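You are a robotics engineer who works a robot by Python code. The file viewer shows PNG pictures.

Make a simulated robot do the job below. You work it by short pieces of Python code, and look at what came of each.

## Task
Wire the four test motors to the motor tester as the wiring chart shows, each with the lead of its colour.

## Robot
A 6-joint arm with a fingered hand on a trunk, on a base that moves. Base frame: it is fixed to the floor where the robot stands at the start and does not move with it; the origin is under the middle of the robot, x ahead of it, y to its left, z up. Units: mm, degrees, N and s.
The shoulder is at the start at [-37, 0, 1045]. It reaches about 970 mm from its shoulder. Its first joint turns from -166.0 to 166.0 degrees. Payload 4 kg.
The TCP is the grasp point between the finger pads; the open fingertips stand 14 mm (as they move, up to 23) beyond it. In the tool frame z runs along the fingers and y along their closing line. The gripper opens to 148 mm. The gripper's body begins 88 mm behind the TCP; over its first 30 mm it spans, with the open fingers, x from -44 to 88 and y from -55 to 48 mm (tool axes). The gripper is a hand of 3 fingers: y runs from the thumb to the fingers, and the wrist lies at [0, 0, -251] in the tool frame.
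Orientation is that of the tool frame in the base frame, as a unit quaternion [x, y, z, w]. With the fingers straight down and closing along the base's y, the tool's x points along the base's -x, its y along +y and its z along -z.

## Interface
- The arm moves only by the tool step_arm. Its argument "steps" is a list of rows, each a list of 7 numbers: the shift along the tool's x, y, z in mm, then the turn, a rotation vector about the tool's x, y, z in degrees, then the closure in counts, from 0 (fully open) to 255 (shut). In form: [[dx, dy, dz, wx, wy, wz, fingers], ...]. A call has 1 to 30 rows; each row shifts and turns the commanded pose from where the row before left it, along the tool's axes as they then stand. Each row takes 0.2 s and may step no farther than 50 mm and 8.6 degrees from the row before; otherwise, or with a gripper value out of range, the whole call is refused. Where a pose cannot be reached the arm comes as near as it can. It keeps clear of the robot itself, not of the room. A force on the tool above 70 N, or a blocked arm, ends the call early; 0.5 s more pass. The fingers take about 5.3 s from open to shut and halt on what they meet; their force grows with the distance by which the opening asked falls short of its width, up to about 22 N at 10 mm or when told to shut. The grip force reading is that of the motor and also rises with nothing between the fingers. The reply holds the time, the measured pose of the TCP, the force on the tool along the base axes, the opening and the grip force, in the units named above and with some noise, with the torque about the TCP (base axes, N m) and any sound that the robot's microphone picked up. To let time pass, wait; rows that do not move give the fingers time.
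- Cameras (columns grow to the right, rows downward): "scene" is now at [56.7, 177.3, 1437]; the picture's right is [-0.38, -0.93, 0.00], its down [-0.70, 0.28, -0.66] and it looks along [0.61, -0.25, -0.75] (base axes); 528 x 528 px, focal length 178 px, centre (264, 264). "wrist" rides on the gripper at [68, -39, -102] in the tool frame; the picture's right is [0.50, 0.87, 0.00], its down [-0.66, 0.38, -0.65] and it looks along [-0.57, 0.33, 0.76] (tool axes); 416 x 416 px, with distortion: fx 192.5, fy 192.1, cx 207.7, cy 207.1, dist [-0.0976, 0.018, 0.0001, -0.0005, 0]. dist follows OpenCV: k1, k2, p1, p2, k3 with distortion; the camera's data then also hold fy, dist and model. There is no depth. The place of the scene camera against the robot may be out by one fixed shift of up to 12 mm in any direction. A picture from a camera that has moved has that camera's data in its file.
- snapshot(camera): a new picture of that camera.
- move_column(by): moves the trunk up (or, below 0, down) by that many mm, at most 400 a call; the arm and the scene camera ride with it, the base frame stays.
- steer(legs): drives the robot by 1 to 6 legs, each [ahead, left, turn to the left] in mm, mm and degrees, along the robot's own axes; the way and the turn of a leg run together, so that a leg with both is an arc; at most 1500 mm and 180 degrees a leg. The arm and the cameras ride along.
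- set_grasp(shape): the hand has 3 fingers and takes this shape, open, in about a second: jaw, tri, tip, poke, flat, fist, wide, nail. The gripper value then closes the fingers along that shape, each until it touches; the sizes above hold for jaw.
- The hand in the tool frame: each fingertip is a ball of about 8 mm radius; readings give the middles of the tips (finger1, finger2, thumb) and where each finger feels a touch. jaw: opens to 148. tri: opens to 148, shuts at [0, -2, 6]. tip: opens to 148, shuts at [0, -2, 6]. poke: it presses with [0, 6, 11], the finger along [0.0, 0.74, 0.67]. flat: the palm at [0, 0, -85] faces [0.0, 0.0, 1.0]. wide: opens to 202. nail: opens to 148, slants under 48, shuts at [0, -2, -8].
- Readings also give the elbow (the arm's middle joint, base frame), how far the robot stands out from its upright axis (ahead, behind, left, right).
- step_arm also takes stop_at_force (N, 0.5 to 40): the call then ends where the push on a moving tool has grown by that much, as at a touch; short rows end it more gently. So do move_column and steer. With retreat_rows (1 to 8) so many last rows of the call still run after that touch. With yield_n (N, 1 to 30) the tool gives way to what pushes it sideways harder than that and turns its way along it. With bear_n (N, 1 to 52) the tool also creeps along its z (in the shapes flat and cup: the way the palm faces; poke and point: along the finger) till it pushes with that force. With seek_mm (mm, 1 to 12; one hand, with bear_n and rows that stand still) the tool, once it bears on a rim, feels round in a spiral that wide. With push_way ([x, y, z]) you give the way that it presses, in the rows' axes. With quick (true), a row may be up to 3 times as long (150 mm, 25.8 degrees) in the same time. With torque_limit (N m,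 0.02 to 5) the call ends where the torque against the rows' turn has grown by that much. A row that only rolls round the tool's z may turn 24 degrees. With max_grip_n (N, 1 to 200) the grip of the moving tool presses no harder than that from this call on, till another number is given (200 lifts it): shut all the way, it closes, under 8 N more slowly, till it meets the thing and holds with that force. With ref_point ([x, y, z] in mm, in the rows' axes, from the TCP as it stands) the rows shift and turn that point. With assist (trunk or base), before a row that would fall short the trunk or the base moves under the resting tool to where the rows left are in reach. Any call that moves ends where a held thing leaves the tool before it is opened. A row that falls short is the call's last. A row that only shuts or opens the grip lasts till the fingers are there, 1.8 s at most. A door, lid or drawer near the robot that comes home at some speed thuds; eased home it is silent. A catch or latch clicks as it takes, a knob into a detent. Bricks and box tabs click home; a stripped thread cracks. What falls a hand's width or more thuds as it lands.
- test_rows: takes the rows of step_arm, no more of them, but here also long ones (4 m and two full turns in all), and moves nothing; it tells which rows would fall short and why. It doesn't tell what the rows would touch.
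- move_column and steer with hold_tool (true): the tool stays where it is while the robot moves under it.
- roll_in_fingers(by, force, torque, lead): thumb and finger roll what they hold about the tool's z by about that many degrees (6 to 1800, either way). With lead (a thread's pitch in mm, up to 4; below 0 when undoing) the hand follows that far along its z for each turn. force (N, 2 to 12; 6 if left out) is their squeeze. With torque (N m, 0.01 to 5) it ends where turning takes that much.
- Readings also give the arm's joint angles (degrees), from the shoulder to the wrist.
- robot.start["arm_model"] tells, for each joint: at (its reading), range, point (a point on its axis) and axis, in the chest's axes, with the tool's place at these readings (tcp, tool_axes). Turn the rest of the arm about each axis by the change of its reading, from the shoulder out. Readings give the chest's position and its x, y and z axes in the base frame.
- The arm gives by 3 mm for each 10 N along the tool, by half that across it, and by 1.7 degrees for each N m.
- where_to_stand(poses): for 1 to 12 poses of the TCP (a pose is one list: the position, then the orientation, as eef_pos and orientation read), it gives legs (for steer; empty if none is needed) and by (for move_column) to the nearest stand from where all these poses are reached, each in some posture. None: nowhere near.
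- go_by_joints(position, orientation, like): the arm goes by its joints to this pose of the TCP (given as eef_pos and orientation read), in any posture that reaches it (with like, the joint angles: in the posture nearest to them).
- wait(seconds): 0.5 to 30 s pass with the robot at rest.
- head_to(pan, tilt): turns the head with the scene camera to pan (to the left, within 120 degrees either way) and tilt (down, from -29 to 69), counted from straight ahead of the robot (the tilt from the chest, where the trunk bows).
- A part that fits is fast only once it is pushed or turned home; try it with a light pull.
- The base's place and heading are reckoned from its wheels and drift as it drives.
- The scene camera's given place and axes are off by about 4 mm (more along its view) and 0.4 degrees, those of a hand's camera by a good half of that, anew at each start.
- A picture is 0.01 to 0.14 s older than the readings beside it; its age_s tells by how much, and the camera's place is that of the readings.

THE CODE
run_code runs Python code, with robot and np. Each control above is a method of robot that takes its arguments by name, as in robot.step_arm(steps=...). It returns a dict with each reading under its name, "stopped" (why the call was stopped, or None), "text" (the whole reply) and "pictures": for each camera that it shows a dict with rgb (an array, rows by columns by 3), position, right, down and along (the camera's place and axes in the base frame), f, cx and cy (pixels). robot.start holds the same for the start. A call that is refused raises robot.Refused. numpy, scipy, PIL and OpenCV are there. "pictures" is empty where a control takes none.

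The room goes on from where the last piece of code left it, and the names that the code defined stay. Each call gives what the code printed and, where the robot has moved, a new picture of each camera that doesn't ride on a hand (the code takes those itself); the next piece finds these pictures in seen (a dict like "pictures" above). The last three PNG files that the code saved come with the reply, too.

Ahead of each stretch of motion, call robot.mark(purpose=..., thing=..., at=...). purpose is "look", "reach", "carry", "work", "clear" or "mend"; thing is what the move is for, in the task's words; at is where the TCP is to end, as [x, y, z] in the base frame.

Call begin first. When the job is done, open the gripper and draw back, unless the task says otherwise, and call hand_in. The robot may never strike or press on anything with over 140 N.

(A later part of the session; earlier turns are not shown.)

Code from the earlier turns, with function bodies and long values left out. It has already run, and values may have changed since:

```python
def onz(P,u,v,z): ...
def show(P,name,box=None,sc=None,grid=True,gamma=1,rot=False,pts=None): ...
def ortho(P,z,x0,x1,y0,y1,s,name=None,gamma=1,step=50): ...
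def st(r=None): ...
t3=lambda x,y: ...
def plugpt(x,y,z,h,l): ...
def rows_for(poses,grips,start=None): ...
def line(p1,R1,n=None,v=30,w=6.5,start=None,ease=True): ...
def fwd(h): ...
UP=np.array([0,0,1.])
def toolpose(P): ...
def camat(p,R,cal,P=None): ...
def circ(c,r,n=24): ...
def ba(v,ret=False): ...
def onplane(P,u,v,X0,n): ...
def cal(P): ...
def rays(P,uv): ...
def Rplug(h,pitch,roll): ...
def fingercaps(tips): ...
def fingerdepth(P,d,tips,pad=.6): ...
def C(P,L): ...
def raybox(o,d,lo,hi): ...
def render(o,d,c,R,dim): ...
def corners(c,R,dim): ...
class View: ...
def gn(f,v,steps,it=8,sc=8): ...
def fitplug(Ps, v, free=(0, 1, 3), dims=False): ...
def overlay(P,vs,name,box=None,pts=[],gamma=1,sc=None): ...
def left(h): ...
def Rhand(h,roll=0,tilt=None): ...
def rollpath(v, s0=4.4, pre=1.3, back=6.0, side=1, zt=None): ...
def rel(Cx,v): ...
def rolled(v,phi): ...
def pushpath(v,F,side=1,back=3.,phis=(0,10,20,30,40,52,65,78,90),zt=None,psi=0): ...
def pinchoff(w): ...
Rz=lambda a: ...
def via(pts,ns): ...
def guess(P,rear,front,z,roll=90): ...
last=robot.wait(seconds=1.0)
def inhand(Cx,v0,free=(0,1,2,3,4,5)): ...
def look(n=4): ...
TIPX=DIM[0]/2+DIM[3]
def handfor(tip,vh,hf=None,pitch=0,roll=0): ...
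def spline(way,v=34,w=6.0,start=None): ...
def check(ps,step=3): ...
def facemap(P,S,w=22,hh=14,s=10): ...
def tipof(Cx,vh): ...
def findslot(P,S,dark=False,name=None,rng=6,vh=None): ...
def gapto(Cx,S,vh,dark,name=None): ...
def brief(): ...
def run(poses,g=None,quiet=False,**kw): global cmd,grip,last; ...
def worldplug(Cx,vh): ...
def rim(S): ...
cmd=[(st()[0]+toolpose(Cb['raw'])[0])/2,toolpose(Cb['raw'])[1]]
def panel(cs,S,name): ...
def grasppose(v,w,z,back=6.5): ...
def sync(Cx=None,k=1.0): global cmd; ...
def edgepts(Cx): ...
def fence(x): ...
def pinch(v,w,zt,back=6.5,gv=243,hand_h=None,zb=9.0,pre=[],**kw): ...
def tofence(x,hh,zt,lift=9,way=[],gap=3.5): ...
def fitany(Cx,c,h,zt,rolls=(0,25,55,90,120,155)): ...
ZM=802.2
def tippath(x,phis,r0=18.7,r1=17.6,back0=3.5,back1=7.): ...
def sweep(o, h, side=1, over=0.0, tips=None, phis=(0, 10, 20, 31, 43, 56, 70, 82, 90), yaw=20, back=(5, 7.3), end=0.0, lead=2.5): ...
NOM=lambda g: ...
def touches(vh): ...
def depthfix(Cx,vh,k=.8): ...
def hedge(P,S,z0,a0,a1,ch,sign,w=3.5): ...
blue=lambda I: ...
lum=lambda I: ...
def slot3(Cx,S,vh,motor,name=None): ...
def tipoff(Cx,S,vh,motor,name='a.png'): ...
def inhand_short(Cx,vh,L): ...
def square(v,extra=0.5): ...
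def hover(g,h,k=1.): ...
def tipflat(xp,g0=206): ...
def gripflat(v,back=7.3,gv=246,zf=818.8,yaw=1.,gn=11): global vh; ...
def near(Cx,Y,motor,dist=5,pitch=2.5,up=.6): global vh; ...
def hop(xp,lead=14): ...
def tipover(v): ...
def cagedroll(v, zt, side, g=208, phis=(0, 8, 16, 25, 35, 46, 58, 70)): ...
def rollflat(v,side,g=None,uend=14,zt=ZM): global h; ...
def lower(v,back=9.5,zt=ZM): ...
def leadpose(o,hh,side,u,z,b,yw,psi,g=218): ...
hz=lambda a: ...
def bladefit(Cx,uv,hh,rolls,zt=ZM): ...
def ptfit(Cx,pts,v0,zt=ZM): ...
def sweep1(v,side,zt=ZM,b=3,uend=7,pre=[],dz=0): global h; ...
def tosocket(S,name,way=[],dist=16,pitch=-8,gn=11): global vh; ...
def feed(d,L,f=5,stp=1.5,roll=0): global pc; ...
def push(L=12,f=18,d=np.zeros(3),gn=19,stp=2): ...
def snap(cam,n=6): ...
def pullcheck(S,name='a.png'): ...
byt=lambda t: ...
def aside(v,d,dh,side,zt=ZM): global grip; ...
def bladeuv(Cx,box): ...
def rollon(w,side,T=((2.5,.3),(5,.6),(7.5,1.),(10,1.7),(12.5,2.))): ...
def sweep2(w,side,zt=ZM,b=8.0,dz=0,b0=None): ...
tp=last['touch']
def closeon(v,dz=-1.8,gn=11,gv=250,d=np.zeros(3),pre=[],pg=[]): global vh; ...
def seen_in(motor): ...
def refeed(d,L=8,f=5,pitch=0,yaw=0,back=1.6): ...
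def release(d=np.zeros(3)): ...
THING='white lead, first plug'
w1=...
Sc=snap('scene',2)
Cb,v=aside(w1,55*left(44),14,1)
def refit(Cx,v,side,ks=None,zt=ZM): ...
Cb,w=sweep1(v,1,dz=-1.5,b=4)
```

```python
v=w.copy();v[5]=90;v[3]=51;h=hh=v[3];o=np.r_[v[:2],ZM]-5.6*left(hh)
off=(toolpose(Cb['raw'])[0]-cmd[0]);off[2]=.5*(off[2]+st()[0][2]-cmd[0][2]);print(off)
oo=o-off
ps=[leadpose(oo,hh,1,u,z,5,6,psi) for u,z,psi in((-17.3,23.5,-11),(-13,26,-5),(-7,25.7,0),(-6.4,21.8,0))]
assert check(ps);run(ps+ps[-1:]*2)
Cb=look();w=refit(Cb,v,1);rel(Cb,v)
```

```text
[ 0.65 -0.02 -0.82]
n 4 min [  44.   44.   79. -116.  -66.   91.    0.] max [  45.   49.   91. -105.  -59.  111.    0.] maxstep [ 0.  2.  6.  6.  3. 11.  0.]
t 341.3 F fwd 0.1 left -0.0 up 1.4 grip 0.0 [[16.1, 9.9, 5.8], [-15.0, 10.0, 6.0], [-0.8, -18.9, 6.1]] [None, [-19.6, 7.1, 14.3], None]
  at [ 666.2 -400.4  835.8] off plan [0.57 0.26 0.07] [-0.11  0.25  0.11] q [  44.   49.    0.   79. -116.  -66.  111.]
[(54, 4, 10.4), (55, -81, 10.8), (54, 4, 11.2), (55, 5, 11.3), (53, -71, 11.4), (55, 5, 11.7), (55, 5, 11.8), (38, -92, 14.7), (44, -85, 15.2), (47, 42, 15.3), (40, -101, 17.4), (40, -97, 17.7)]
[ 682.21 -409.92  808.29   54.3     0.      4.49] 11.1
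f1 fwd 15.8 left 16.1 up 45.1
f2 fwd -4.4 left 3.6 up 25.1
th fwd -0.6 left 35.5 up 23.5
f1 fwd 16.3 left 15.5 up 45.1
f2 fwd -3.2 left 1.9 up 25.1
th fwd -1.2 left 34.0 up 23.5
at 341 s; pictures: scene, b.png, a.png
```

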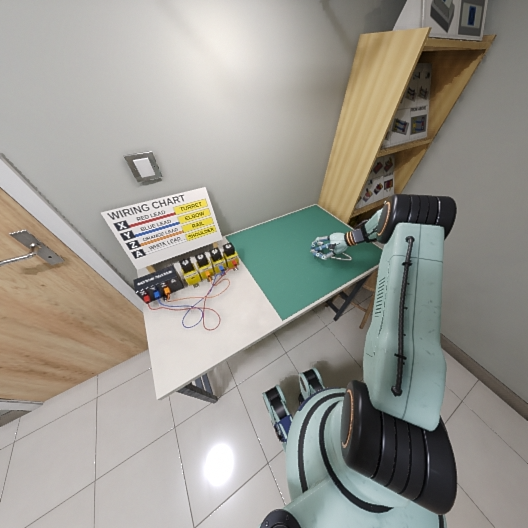

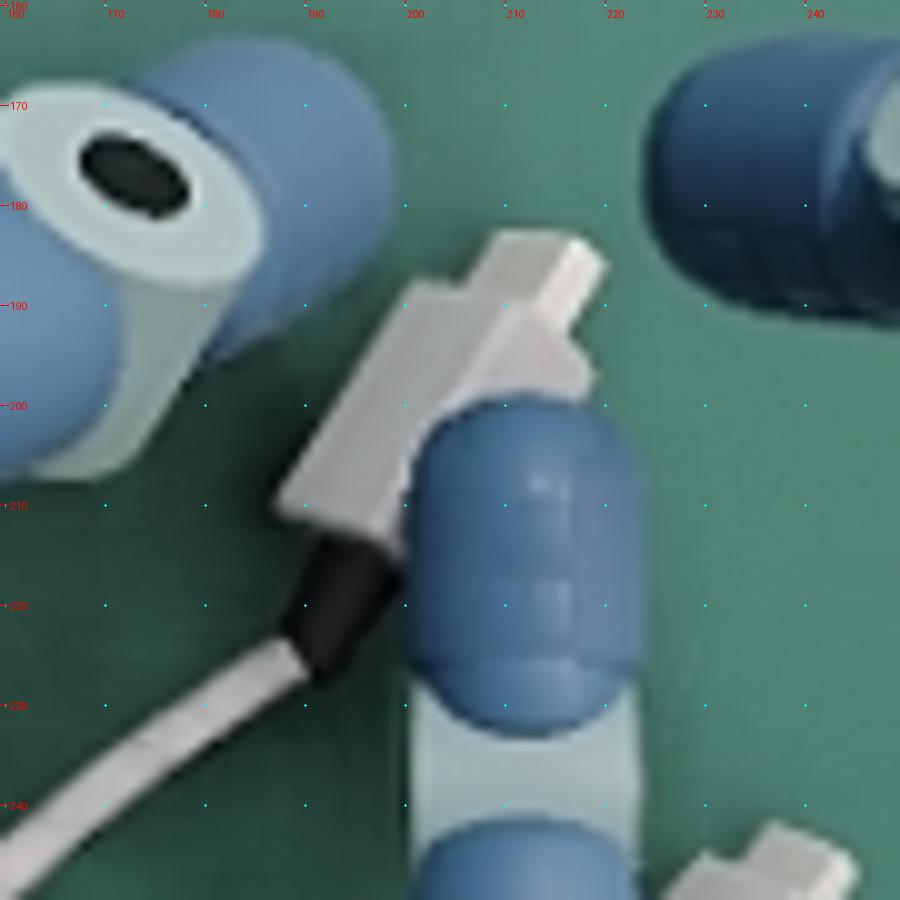

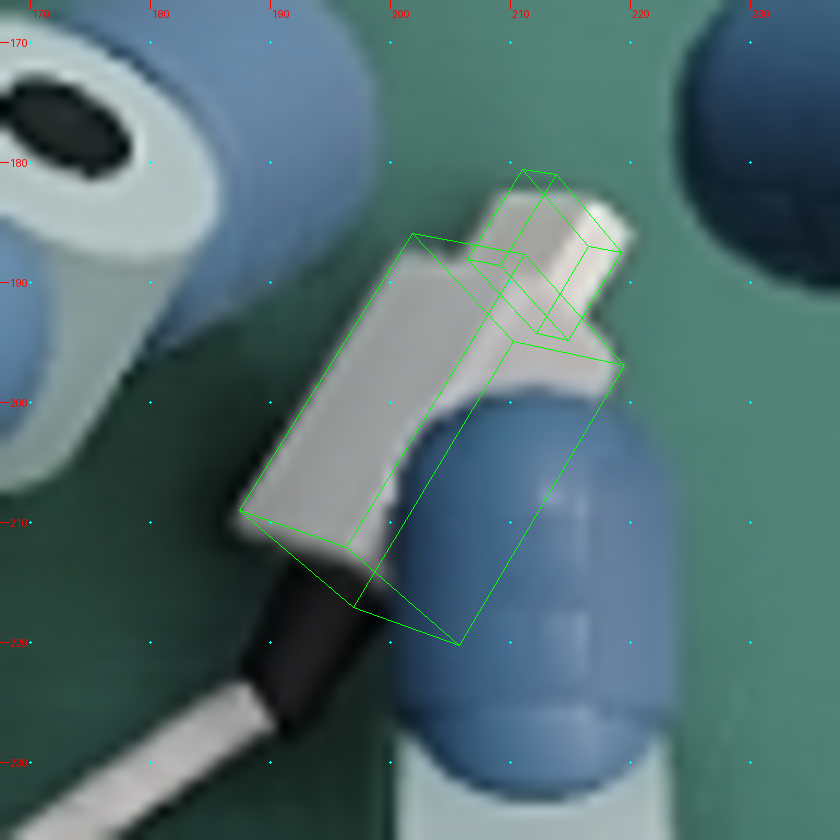

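```python
v2,e=fitplug([Cb],np.r_[680.5,-409.5,ZM+6.75,54,0,90]);print(v2,e);rel(Cb,v2)
PH=[0,14,30,45,60,75,90];DU=[0,2.6,6.4,10.2,14.1,18.2,21.6];DZ=[0,2.0,3.5,3.6,2.6,.6,-2.3];PS=[0,-7,-13,-18,-22,-22,-22]
def drawpose(phi,pre=-1.2): return leadpose(oo,hh,1,-6.4+np.interp(phi,PH,DU)+.8,21.8+pre+np.interp(phi,PH,DZ),5,6,np.interp(phi,PH,PS))
ps=[drawpose(a) for a in (4,14,25,36,48,60)]
assert check(ps);run(ps)
Cb=look();w=refit(Cb,v2,1)
```

```text
[ 681.07 -409.9   808.95   55.02    0.     90.  ] 10.2
f1 fwd 16.6 left 15.0 up 45.1
f2 fwd -3.7 left 2.7 up 25.1
th fwd 0.5 left 34.6 up 23.5
n 6 min [  44.   46.   81. -114.  -64.   76.    0.] max [ 44.  48.  92. -95. -57. 108.   0.] maxstep [0. 1. 4. 4. 3. 8. 0.]
t 343.0 F fwd -0.6 left -0.9 up 0.0 grip 0.1 [[16.1, 9.9, 5.8], [-17.5, 10.1, 6.0], [-0.8, -18.9, 6.1]] None
  at [ 676.  -409.8  830.6] off plan [ 1.06 -1.6   0.24] [-0.32  0.14 -0.12] q [ 44.  46.   0.  92. -95. -56.  76.]
[(56, -21, 7.6), (55, 31, 10.1), (54, 79, 10.7), (67, -10, 11.1), (68, -8, 11.2), (67, -7, 11.4), (53, 45, 12.1), (52, -141, 14.4), (59, 30, 15.8), (56, -71, 16.6), (58, -52, 17.8), (50, 29, 21.6)]
[ 694.24 -414.71  809.85   66.65    0.     -2.38] 11.7
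f1 fwd 15.1 left 18.5 up 40.2
f2 fwd -11.1 left 3.2 up 25.8
th fwd 0.6 left 31.8 up 13.2
at 343 s; pictures: scene, b.png, a.png
```

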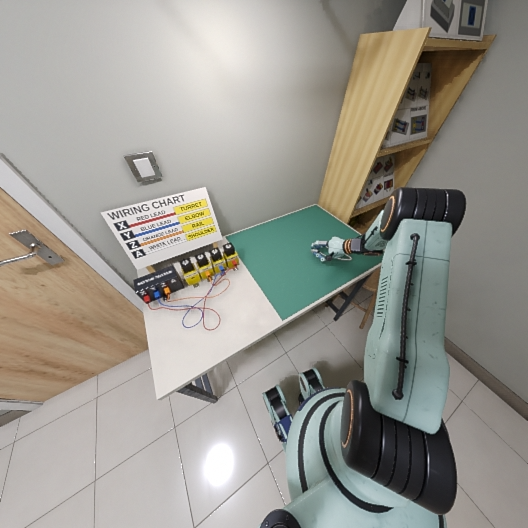

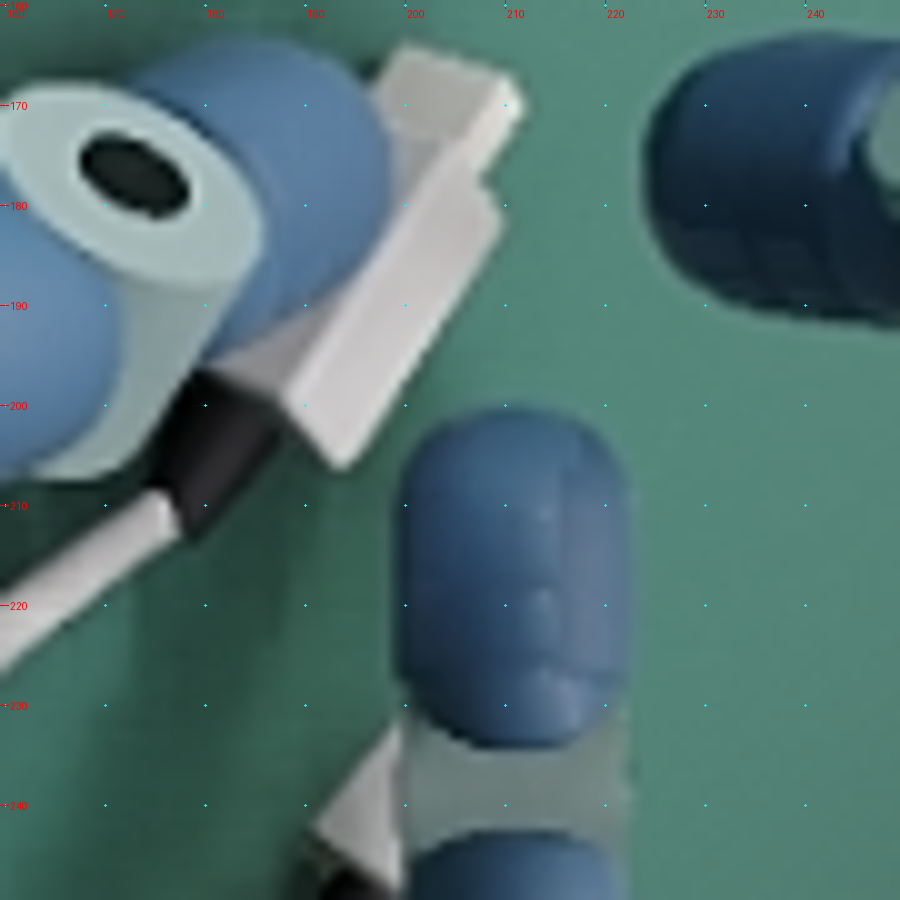

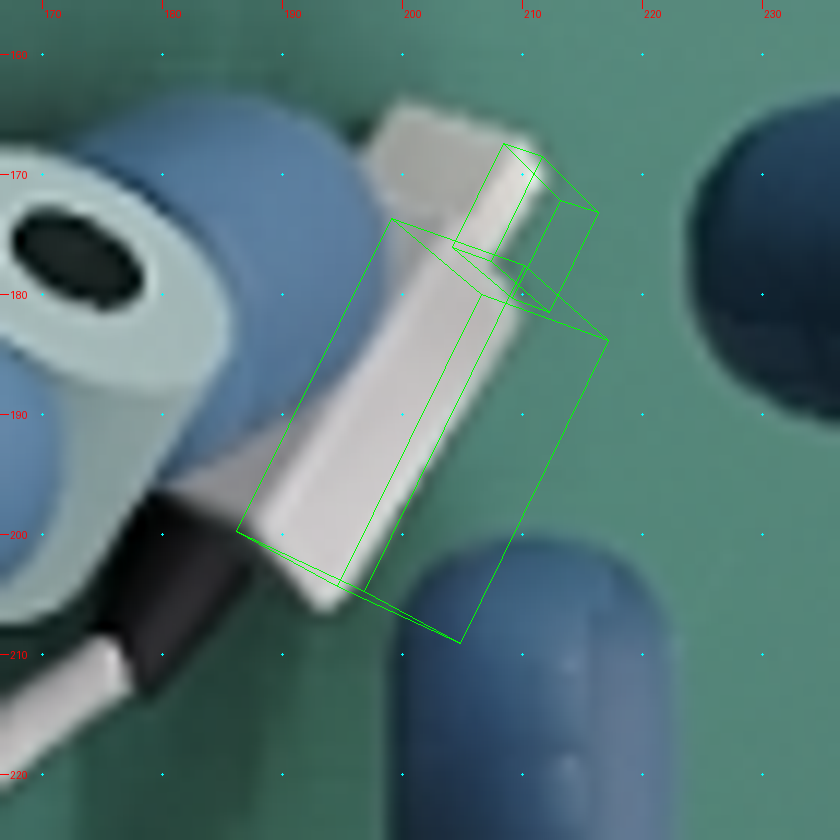

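```python
v0=guess(Cb,(190.7,203),(206.7,178.5),815.7);v,e=fitplug([Cb],v0);print(v0,v,e);rel(Cb,v);overlay(Cb,[v],'a.png');show(Cb,'b.png');sync(k=.6)
for (x,y,hd) in ((655,-190,68),(650,-190,85)):
    wa=np.array([x,y,808.95,hd,0,90.]);o=np.r_[wa[:2],ZM]-5.6*left(wa[3])
    fut=spline([grasppose(v,11.2,ZM+9),(np.array([600,-275,835.]),Rhand(72)),grasppose(wa,11.2,ZM+9),leadpose(o,wa[3],1,-25,10,3,20,0),leadpose(o,wa[3],1,-5,21,3,15,-12),leadpose(o,wa[3],1,7,21,3,8,-17),leadpose(o,wa[3],1,25,22,8,6,-21),leadpose(o,wa[3],1,45,9.6,8,0,0)])
    print(check(fut))
print([j['range'] for j in robot.start['arm_model']['joints']] if 'joints' in robot.start['arm_model'] else robot.start['arm_model'])
```

```text
[ 680.47 -410.75  808.95   54.25    0.     90.  ] [ 681.78 -410.53  808.95   55.17    0.     90.  ] 10.7
f1 fwd 14.8 left 8.5 up 40.2
f2 fwd -7.9 left -11.7 up 25.8
th fwd -2.0 left 18.7 up 13.2
sync [ 0.   -0.54 -0.05] [-0.39  0.18 -0.26]
n 27 min [  27.   33.   62. -126.  -77.   66.    0.] max [ 45.  58. 117. -88. -51. 112.   0.] maxstep [ 4.  4.  9.  8.  5. 11.  0.]
True
n 27 min [  26.   37.   62. -130.  -77.   70.    0.] max [ 45.  58. 106. -98. -58. 112.   0.] maxstep [4. 4. 9. 7. 5. 9. 0.]
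True
{'at': [-38.95, -0.2, 0.0, 98.23, -6.77, 73.97, -49.63], 'range': [[-164.0, 164.0], [-84.0, 118.0], [0.0, 0.0], [2.0, 147.0], [-164.0, 164.0], [-115.0, 115.0], [-172.0, 172.0]], 'point': [[30.0, 0.0, -167.5], [30.0, 0.0, 0.0], [29.7, -0.2, 112.3], [58.5, 23.1, 374.5], [147.8, 95.2, 396.7], [328.8, 241.5, 363.9], [341.4, 241.5, 295.1]], 'axis': [[0.0, 0.0, -1.0], [-0.6286, 0.7777, 0.0], [0.0, 0.0, 0.0], [-0.6286, 0.7777, 0.0], [0.7701, 0.6225, -0.1397], [-0.6371, 0.7619, -0.1167], [0.1802, -0.0001, -0.9836]], 'slides': [False, False, False, False, False, False, False], 'tcp': [374.0, 241.5, 117.3], 'tool_axes': [[-0.9836, 0.0, -0.1802], [0.0, 1.0, 0.0], [0.1802, -0.0001, -0.9836]]}
at 343 s; pictures: a.png, b.png
```

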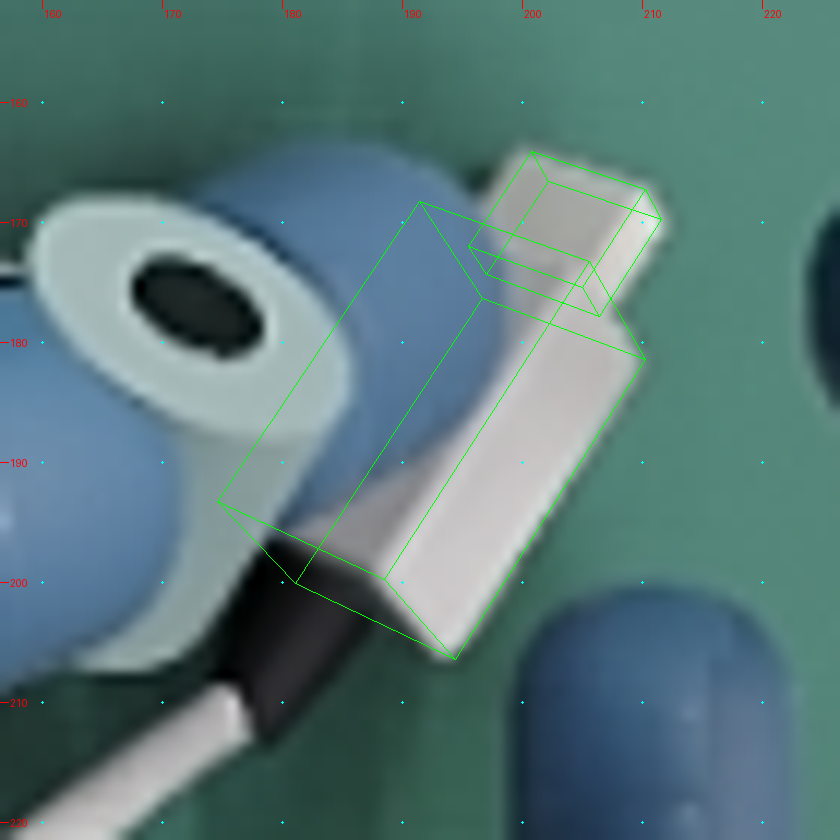

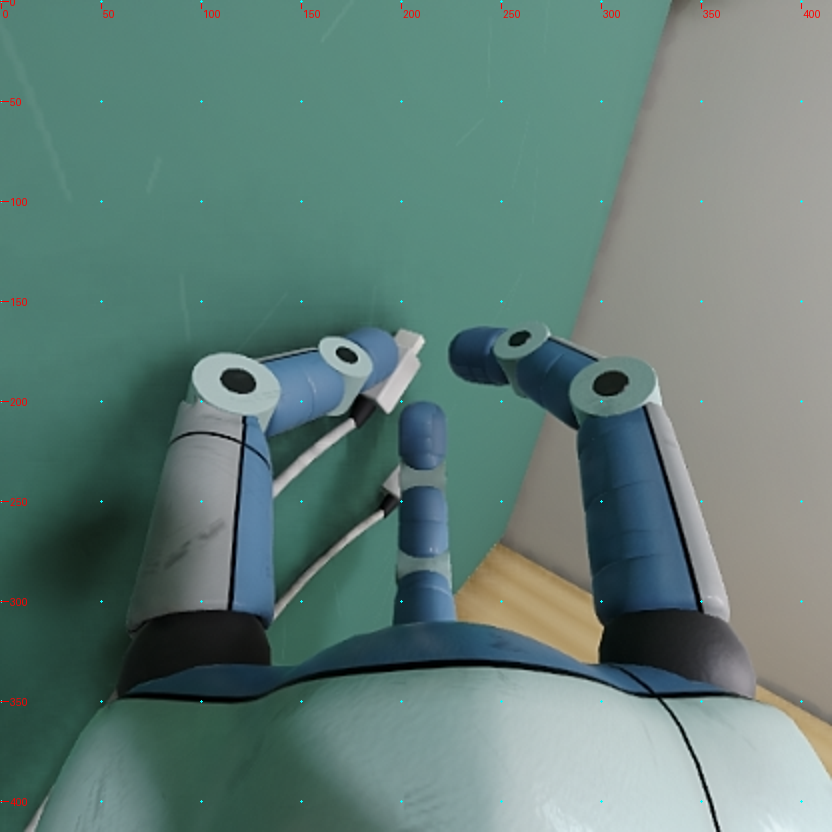

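```python
hh=h=v[3];oc=np.r_[v[:2],ZM];R=Rhand(hh);g=np.r_[v[:2],ZM+9.2]-5*fwd(hh)-R@pinchoff(11.2)
robot.mark(purpose='mend',thing=THING+' (did not tip; take it to a better spot)',at=g.tolist())
ps=[leadpose(oc,hh,1,u,z,5.5,yw,psi) for u,z,yw,psi in((15.5,20,4,-15),(17,15.5,2,-7.5),(16.6,10.4,0,0))]+[(g+1*UP,R),(g,R),(g,R)]
assert check(ps);run(ps,[218]*3+[243]*3,max_grip_n=7)
tp=last['touch']
if tp and tp[1] and tp[2]:
    w=np.array([652,-185,808.95,72,0,90.]);R2=Rhand(w[3]);g2=np.r_[w[:2],ZM+9.8]-5*fwd(w[3])-R2@pinchoff(11.2)
    robot.mark(purpose='carry',thing=THING+' (toward the sockets, to tip it flat with the lead drawn out)',at=g2.tolist())
    ps=spline([(g+np.array([-10,16,9]),Rhand(58)),(np.array([612,-270,836.]),Rhand(74)),(g2+np.array([-8,-10,7]),R2),(g2,R2)],v=28);assert check(ps);h=w[3];run(ps)
    run([(g2,R2)],208,max_grip_n=200,quiet=True)
    o=np.r_[w[:2],ZM]-5.6*left(w[3]);s=leadpose(o,w[3]+3,1,-29,26,5,20,0)
    robot.mark(purpose='work',thing=THING+' (tip it flat)',at=s[0].tolist())
    ps=spline([(g2+19*UP,R2),s],v=16,w=6);assert check(ps);run(ps,[208]*3+[218]*(len(ps)-3))
    Cb=look();sync();v=fitany(Cb,w,w[3]+3,ZM,(90,0));overlay(Cb,[v],'a.png');rel(Cb,v);show(Cb,'b.png');ortho(snap('scene',3),806,480,800,-640,-60,2,'c.png')
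```

```text
n 6 min [  44.   50.   62. -123.  -75.   90.    0.] max [  45.   58.   81. -109.  -63.  113.    0.] maxstep [ 0.  4. 10.  8.  7. 12.  0.]
Traceback (most recent call last):
  File "code168", line 4, in <module>
    assert check(ps);run(ps,[218]*3+[243]*3,max_grip_n=7)
                     ~~~^^^^^^^^^^^^^^^^^^^^^^^^^^^^^^^^^
  File "code49", line 6, in run
    last=robot.step_arm(steps=rows_for(poses,gs),**kw);grip=gs[-1];p,R=st()
Refused: row 1 steps farther than a row can; nothing moved
at 343 s; pictures: scene
```

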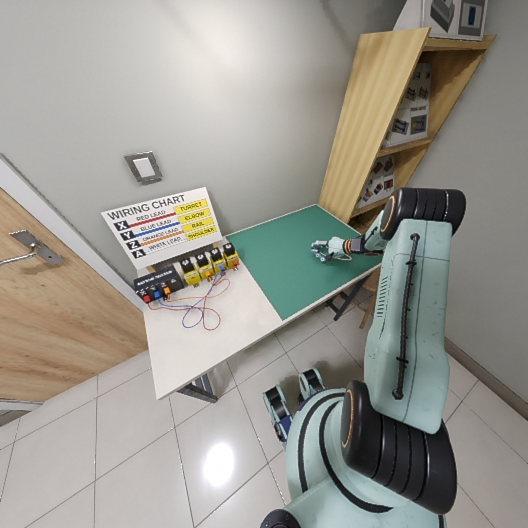

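```python
ps=[leadpose(oc,hh,1,u,z,5.5,yw,psi) for u,z,yw,psi in((15,21.5,8,-18),(16.8,18,5,-12),(17,14,2,-5.5),(16.6,10.4,0,0))]+[(g+1*UP,R),(g,R),(g,R)]
assert check(ps);run(ps,[218]*4+[243]*3,max_grip_n=7)
tp=last['touch']
if tp and tp[1] and tp[2]:
    w=np.array([652,-185,808.95,72,0,90.]);R2=Rhand(w[3]);g2=np.r_[w[:2],ZM+9.8]-5*fwd(w[3])-R2@pinchoff(11.2)
    robot.mark(purpose='carry',thing=THING+' (toward the sockets, to tip it flat with the lead drawn out)',at=g2.tolist())
    ps=spline([(g+np.array([-10,16,9]),Rhand(58)),(np.array([612,-270,836.]),Rhand(74)),(g2+np.array([-8,-10,7]),R2),(g2,R2)],v=28);assert check(ps);h=w[3];run(ps)
    run([(g2,R2)],208,max_grip_n=200,quiet=True)
    o=np.r_[w[:2],ZM]-5.6*left(w[3]);s=leadpose(o,w[3]+3,1,-29,26,5,20,0)
    robot.mark(purpose='work',thing=THING+' (tip it flat)',at=s[0].tolist())
    ps=spline([(g2+19*UP,R2),s],v=16,w=6);assert check(ps);run(ps,[208]*3+[218]*(len(ps)-3))
    Cb=look();sync();v=fitany(Cb,w,w[3]+3,ZM,(90,0));overlay(Cb,[v],'a.png');rel(Cb,v);show(Cb,'b.png');ortho(snap('scene',3),806,480,800,-640,-60,2,'c.png')
```

```text
n 7 min [  44.   48.   62. -123.  -75.   84.    0.] max [  45.   58.   86. -101.  -60.  113.    0.] maxstep [ 0.  4.  9.  9.  6. 11.  0.]
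t 344.9 F fwd 0.4 left 0.4 up 1.5 grip 4.7 [[6.9, 4.1, 3.1], [-11.4, 8.1, 5.0], [-0.2, -11.8, 5.0]] [[3.8, 3.6, 10.8], [-7.6, 2.5, 5.2], [-3.5, -7.6, 5.4]]
  at [ 678.9 -415.1  820.5] off plan [-0.48 -1.12 -0.75] [-0.04 -0.22 -0.05] q [  44.   58.    0.   62. -123.  -75.  113.]
n 12 min [  27.   42.   64. -127.  -76.   96.    0.] max [  44.   56.   93. -120.  -65.  112.    0.] maxstep [3. 3. 5. 2. 2. 3. 0.]
t 347.7 F fwd -0.4 left 0.7 up 2.9 grip 7.7 [[5.9, 2.7, 3.4], [-12.1, 6.2, 5.6], [0.1, -13.3, 5.2]] [[3.9, 0.9, 11.1], [-9.4, 2.2, 6.2], [-2.8, -7.9, 5.9]]
  at [ 651.7 -188.4  822.8] off plan [1.   0.6  0.95] [-0.12 -0.22  0.06] q [  27.   42.    0.   92. -120.  -65.   99.]
n 6 min [  27.   32.   93. -121.  -66.   93.    0.] max [  28.   42.  113. -102.  -54.  100.    0.] maxstep [0. 3. 7. 6. 4. 3. 0.]
t 350.7 F fwd 0.7 left 0.2 up -0.2 grip 0.0 [[13.5, 7.7, 4.8], [-13.0, 7.6, 5.1], [0.0, -17.9, 5.2]] None
  at [ 617.9 -173.4  838.2] off plan [ 2.09 -0.2  -0.91] [-0.16 -0.3   0.15] q [  28.   32.    0.  113. -102.  -54.   92.]
sync [ 2.04  0.43 -1.  ] [-0.34 -0.27  0.06]
[(95, 5.6), (-11, 10.4)]
[ 651.15 -184.57  809.44   81.66    0.     93.74] 5.4
f1 fwd 20.0 left 28.7 up 46.3
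f2 fwd 0.5 left 23.6 up 29.2
th fwd 12.4 left 49.5 up 27.8
at 351 s; pictures: scene, a.png, b.png, c.png
```

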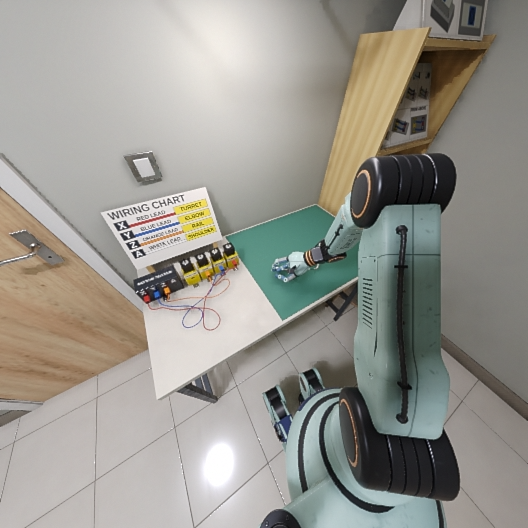

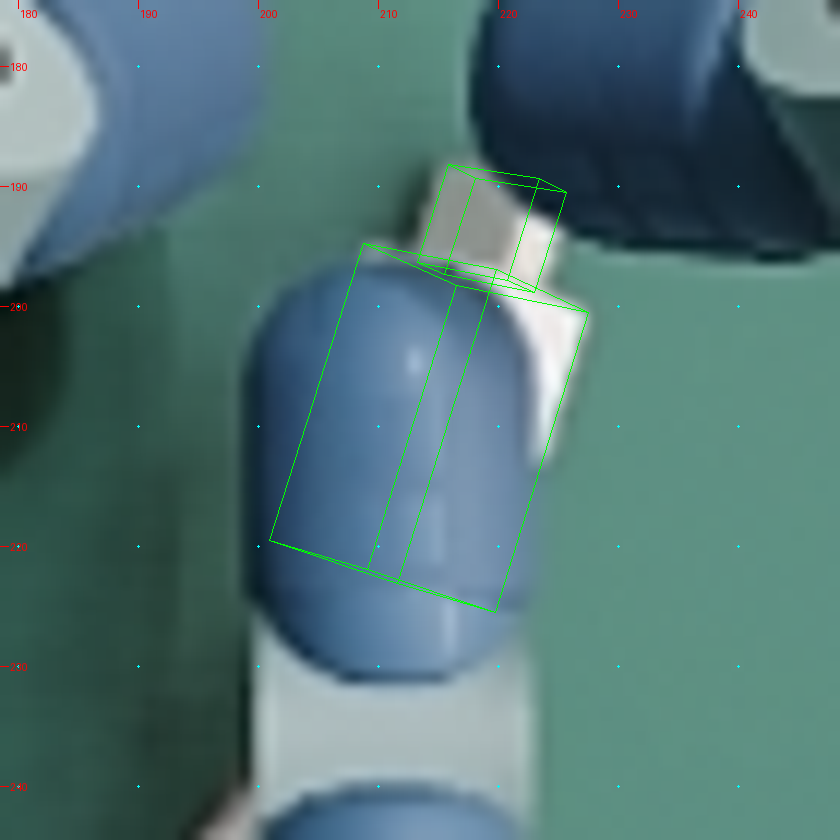

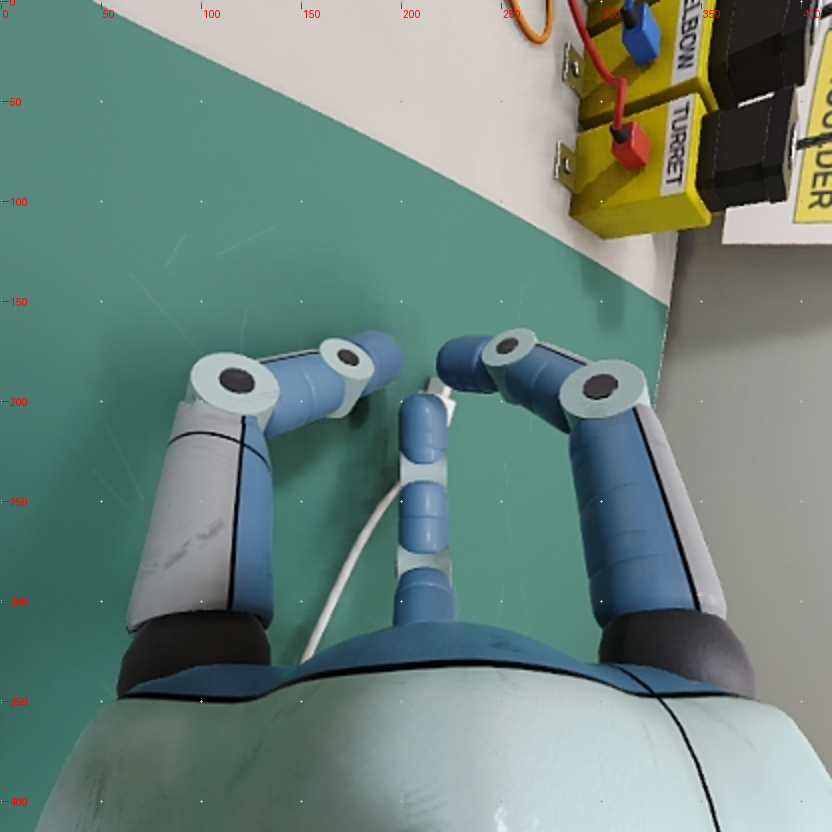

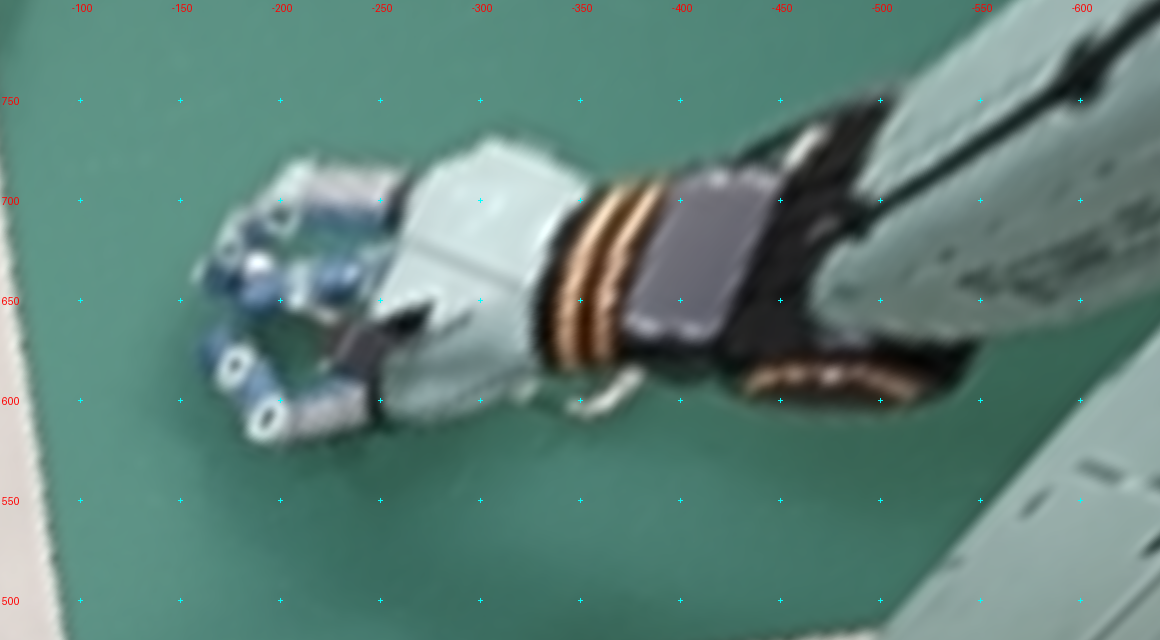

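```python
v[3]=80.5;v[5]=90
def sweep1b(v,side,zt=ZM,b=4,uend=7,dz=-1.2):
    global h
    h=hh=v[3];o=np.r_[v[:2],zt]-side*5.6*left(hh);ps=[leadpose(o,hh,side,-25.5,9.8,b,20,0)]
    for phi in (1,9,17,26,36,47,58,70):
        f=np.radians(phi);a=np.interp(phi,[0,16,45,70],[9.8,12,11,9]);sl=np.interp(phi,[0,40],[-1,1.5])
        ps.append(leadpose(o,hh,side,-19.4*np.cos(f)+a*np.sin(f)+sl,min(21.2+dz*(phi>50),19.4*np.sin(f)+a*np.cos(f)),b,20*np.interp(phi,[25,90],[1,.3]),-np.interp(phi,[5,60],[0,15])))
    ps.append(leadpose(o,hh,side,uend,21.2+dz,b,8,-16))
    s,R=ps[0];ap=line(s+15*UP+2*side*left(hh),R,2)+[(s+11*UP+side*left(hh),R),(s+4*UP,R),(s,R)]
    assert check(ap+ps[1:]);run(ap,[204,204,210,218,218],max_grip_n=200)
    if np.abs(np.array(last['fingertips'])-NOM(218)).max()>2: print('fingers off');return look(),v
    run(ps[1:],218)
    Cx=look();return Cx,refit(Cx,v,side)
Cb,w=sweep1b(v,1)
```

```text
n 14 min [  28.   33.  103. -108.  -60.   73.    0.] max [  29.   39.  111. -101.  -56.   94.    0.] maxstep [0. 1. 2. 3. 2. 4. 0.]
t 352.2 F fwd 0.5 left 0.8 up -0.5 grip 0.1 [[13.2, 7.0, 4.2], [-12.1, 7.7, 4.5], [1.2, -16.8, 5.0]] None
  at [ 616.5 -175.2  823.1] off plan [-1.16  0.4   0.19] [-0.16  0.23  0.18] q [  28.   36.    0.  109. -108.  -57.   92.]
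fingers off
at 352 s; pictures: scene
```

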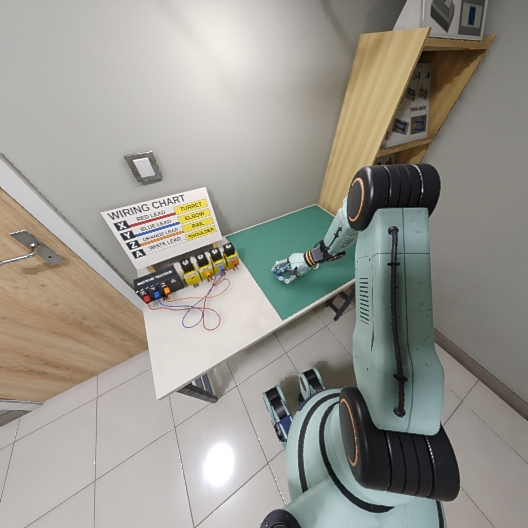

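```python
print(last['finger_gap'])
run([(cmd[0],cmd[1])],211)
print(last['finger_gap'],NOM(211))
Cb=look();v2,e=fitplug([Cb],v);print(v2,e);overlay(Cb,[v2],'a.png');rel(Cb,v2)
```

```text
22.2
t 353.1 F fwd -0.1 left -0.2 up 0.3 grip 0.0 [[18.1, 10.2, 6.1], [-18.0, 10.3, 5.5], [0.2, -19.7, 5.2]] [None, None, [-5.4, -22.0, 14.5]]
  at [ 616.5 -175.2  823.3] off plan [-1.16  0.4   0.39] [-0.16  0.23  0.18] q [  28.   36.    0.  109. -108.  -57.   92.]
25.4 [[ 17.99  10.38   5.9 ]
 [-17.99  10.38   5.9 ]
 [  0.   -20.77   5.9 ]]
[ 652.03 -184.72  809.44   81.3     0.     90.  ] 8.6
f1 fwd 21.6 left 29.8 up 34.3
f2 fwd -4.9 left 20.4 up 11.6
th fwd 7.8 left 53.1 up 12.4
at 353 s; pictures: scene, a.png
```

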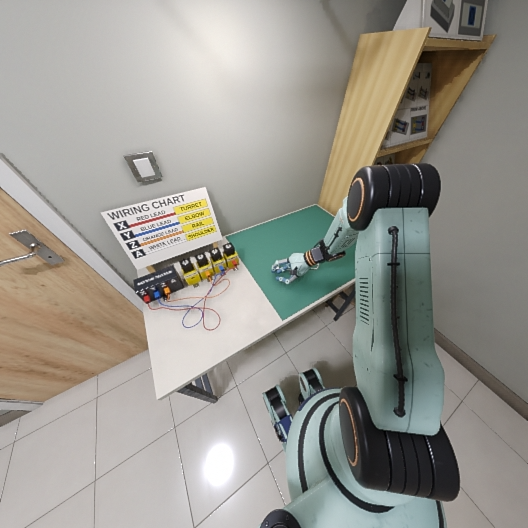

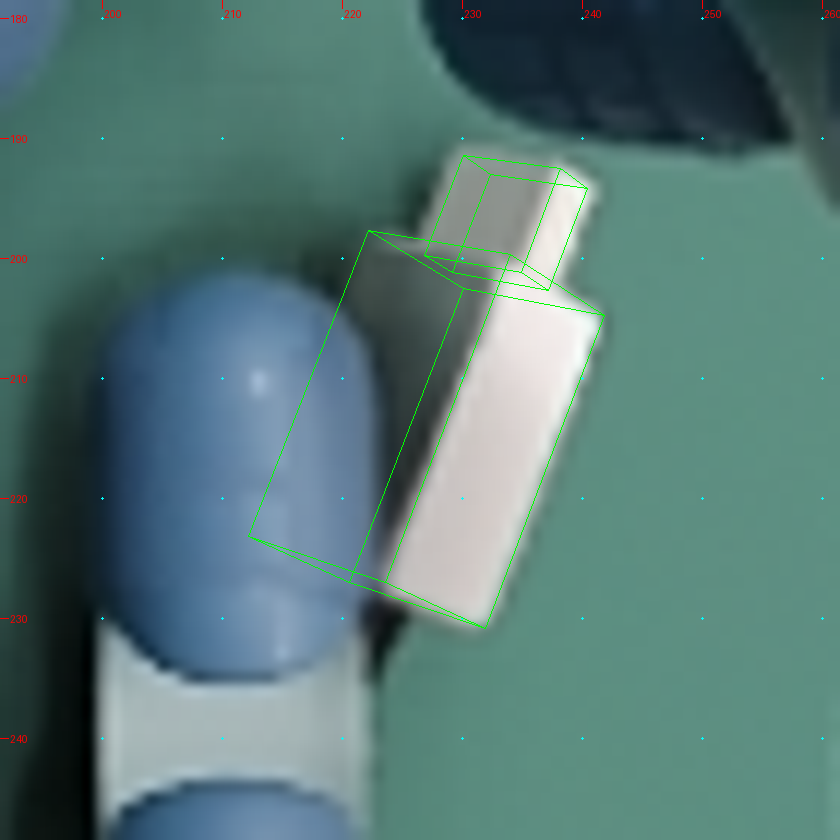

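```python
sync(k=.7);v=v2.copy();v[2]=ZM+6.75
def stroke(v,side,g,zt=ZM,b=4,uend=7,dz=-1.2):
    global h
    h=hh=v[3];o=np.r_[v[:2],zt]-side*5.6*left(hh);ps=[]
    for phi in (1,9,17,26,36,47,58,70):
        f=np.radians(phi);a=np.interp(phi,[0,16,45,70],[9.8,12,11,9]);sl=np.interp(phi,[0,40],[-1,1.5])
        ps.append(leadpose(o,hh,side,-19.4*np.cos(f)+a*np.sin(f)+sl,min(21.2+dz*(phi>50),19.4*np.sin(f)+a*np.cos(f)),b,20*np.interp(phi,[25,90],[1,.3]),-np.interp(phi,[5,60],[0,14]),g))
    ps.append(leadpose(o,hh,side,uend,21.2+dz,b,8,-14.5,g))
    assert check(ps);run(ps,g)
    Cx=look();return Cx,refit(Cx,v,side)
Cb,w=stroke(v,1,211)
```

```text
sync [-0.94  0.46  0.25] [-0.13  0.13  0.05]
n 9 min [  28.   35.  102. -108.  -61.   75.    0.] max [  29.   39.  109. -103.  -57.   93.    0.] maxstep [0. 1. 2. 2. 1. 4. 0.]
t 355.3 F fwd -0.8 left -0.0 up 0.2 grip 0.0 [[18.1, 10.2, 6.1], [-17.3, 9.9, 6.2], [-0.4, -21.5, 5.7]] [None, [-25.6, 9.9, 7.5], None]
  at [ 643.4 -185.3  829.8] off plan [-1.65 -2.7   0.68] [-0.47 -0.02  0.15] q [  28.   39.    0.  102. -108.  -61.   76.]
[(40, -19, 10.1), (66, -91, 10.7), (68, -92, 10.8), (51, -36, 11.9), (80, -18, 12.2), (72, -41, 12.4), (69, -57, 12.9), (64, -26, 13.0), (91, -89, 14.4), (81, -61, 15.9), (91, -91, 16.0), (87, -52, 16.4)]
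[ 668.49 -183.6   809.71   37.97    0.    -11.81] 9.2
f1 fwd -6.0 left 28.1 up 39.5
f2 fwd -9.1 left -2.0 up 21.0
th fwd -29.8 left 25.5 up 11.7
at 355 s; pictures: scene, b.png, a.png
```

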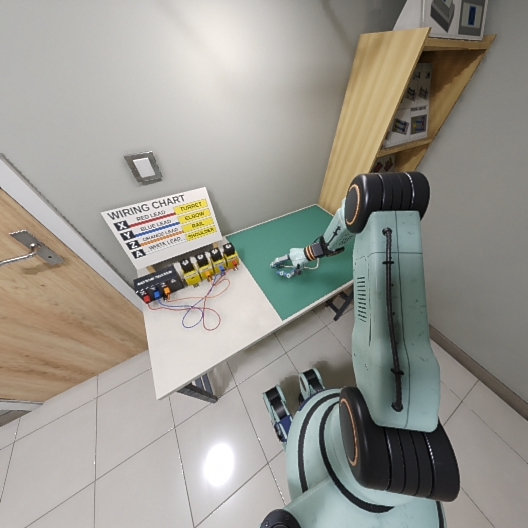

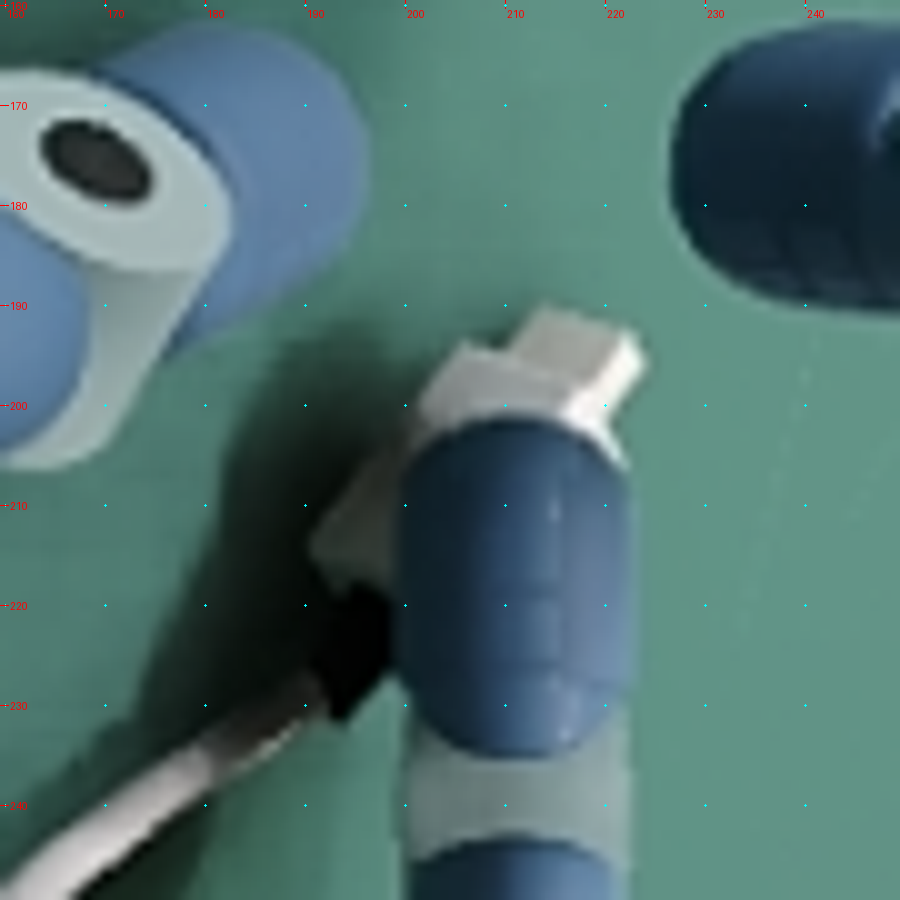

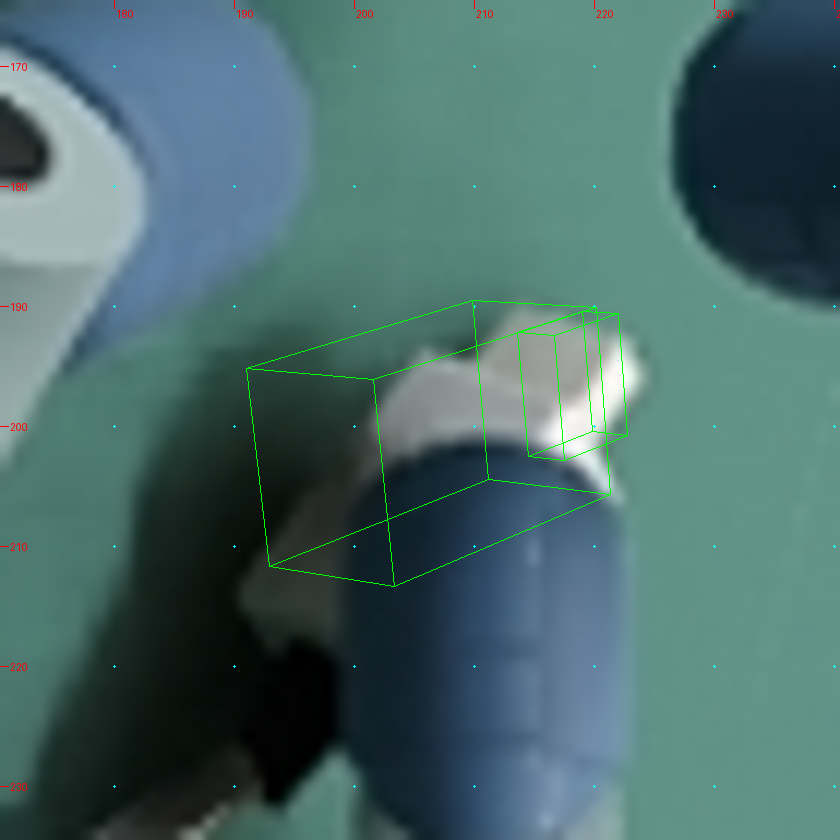

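```python
t=onz(Cb,222.8,194,ZM+11.3);v,e=fitplug([Cb],np.r_[(t-TIPX*fwd(67))[:2],ZM+6.75,67,0,90]);print(v,e);overlay(Cb,[v],'c.png');rel(Cb,v)
Sc=snap('scene',6);ortho(Sc,805,480,800,-600,60,1.8,'a.png');show(Cb,'b.png')
```

```text
[ 672.04 -192.    808.95   68.11    0.     90.  ] 12.6
f1 fwd 15.4 left 33.7 up 39.5
f2 fwd -2.4 left 9.2 up 21.0
th fwd -6.5 left 43.4 up 11.7
at 355 s; pictures: c.png, a.png, b.png
```

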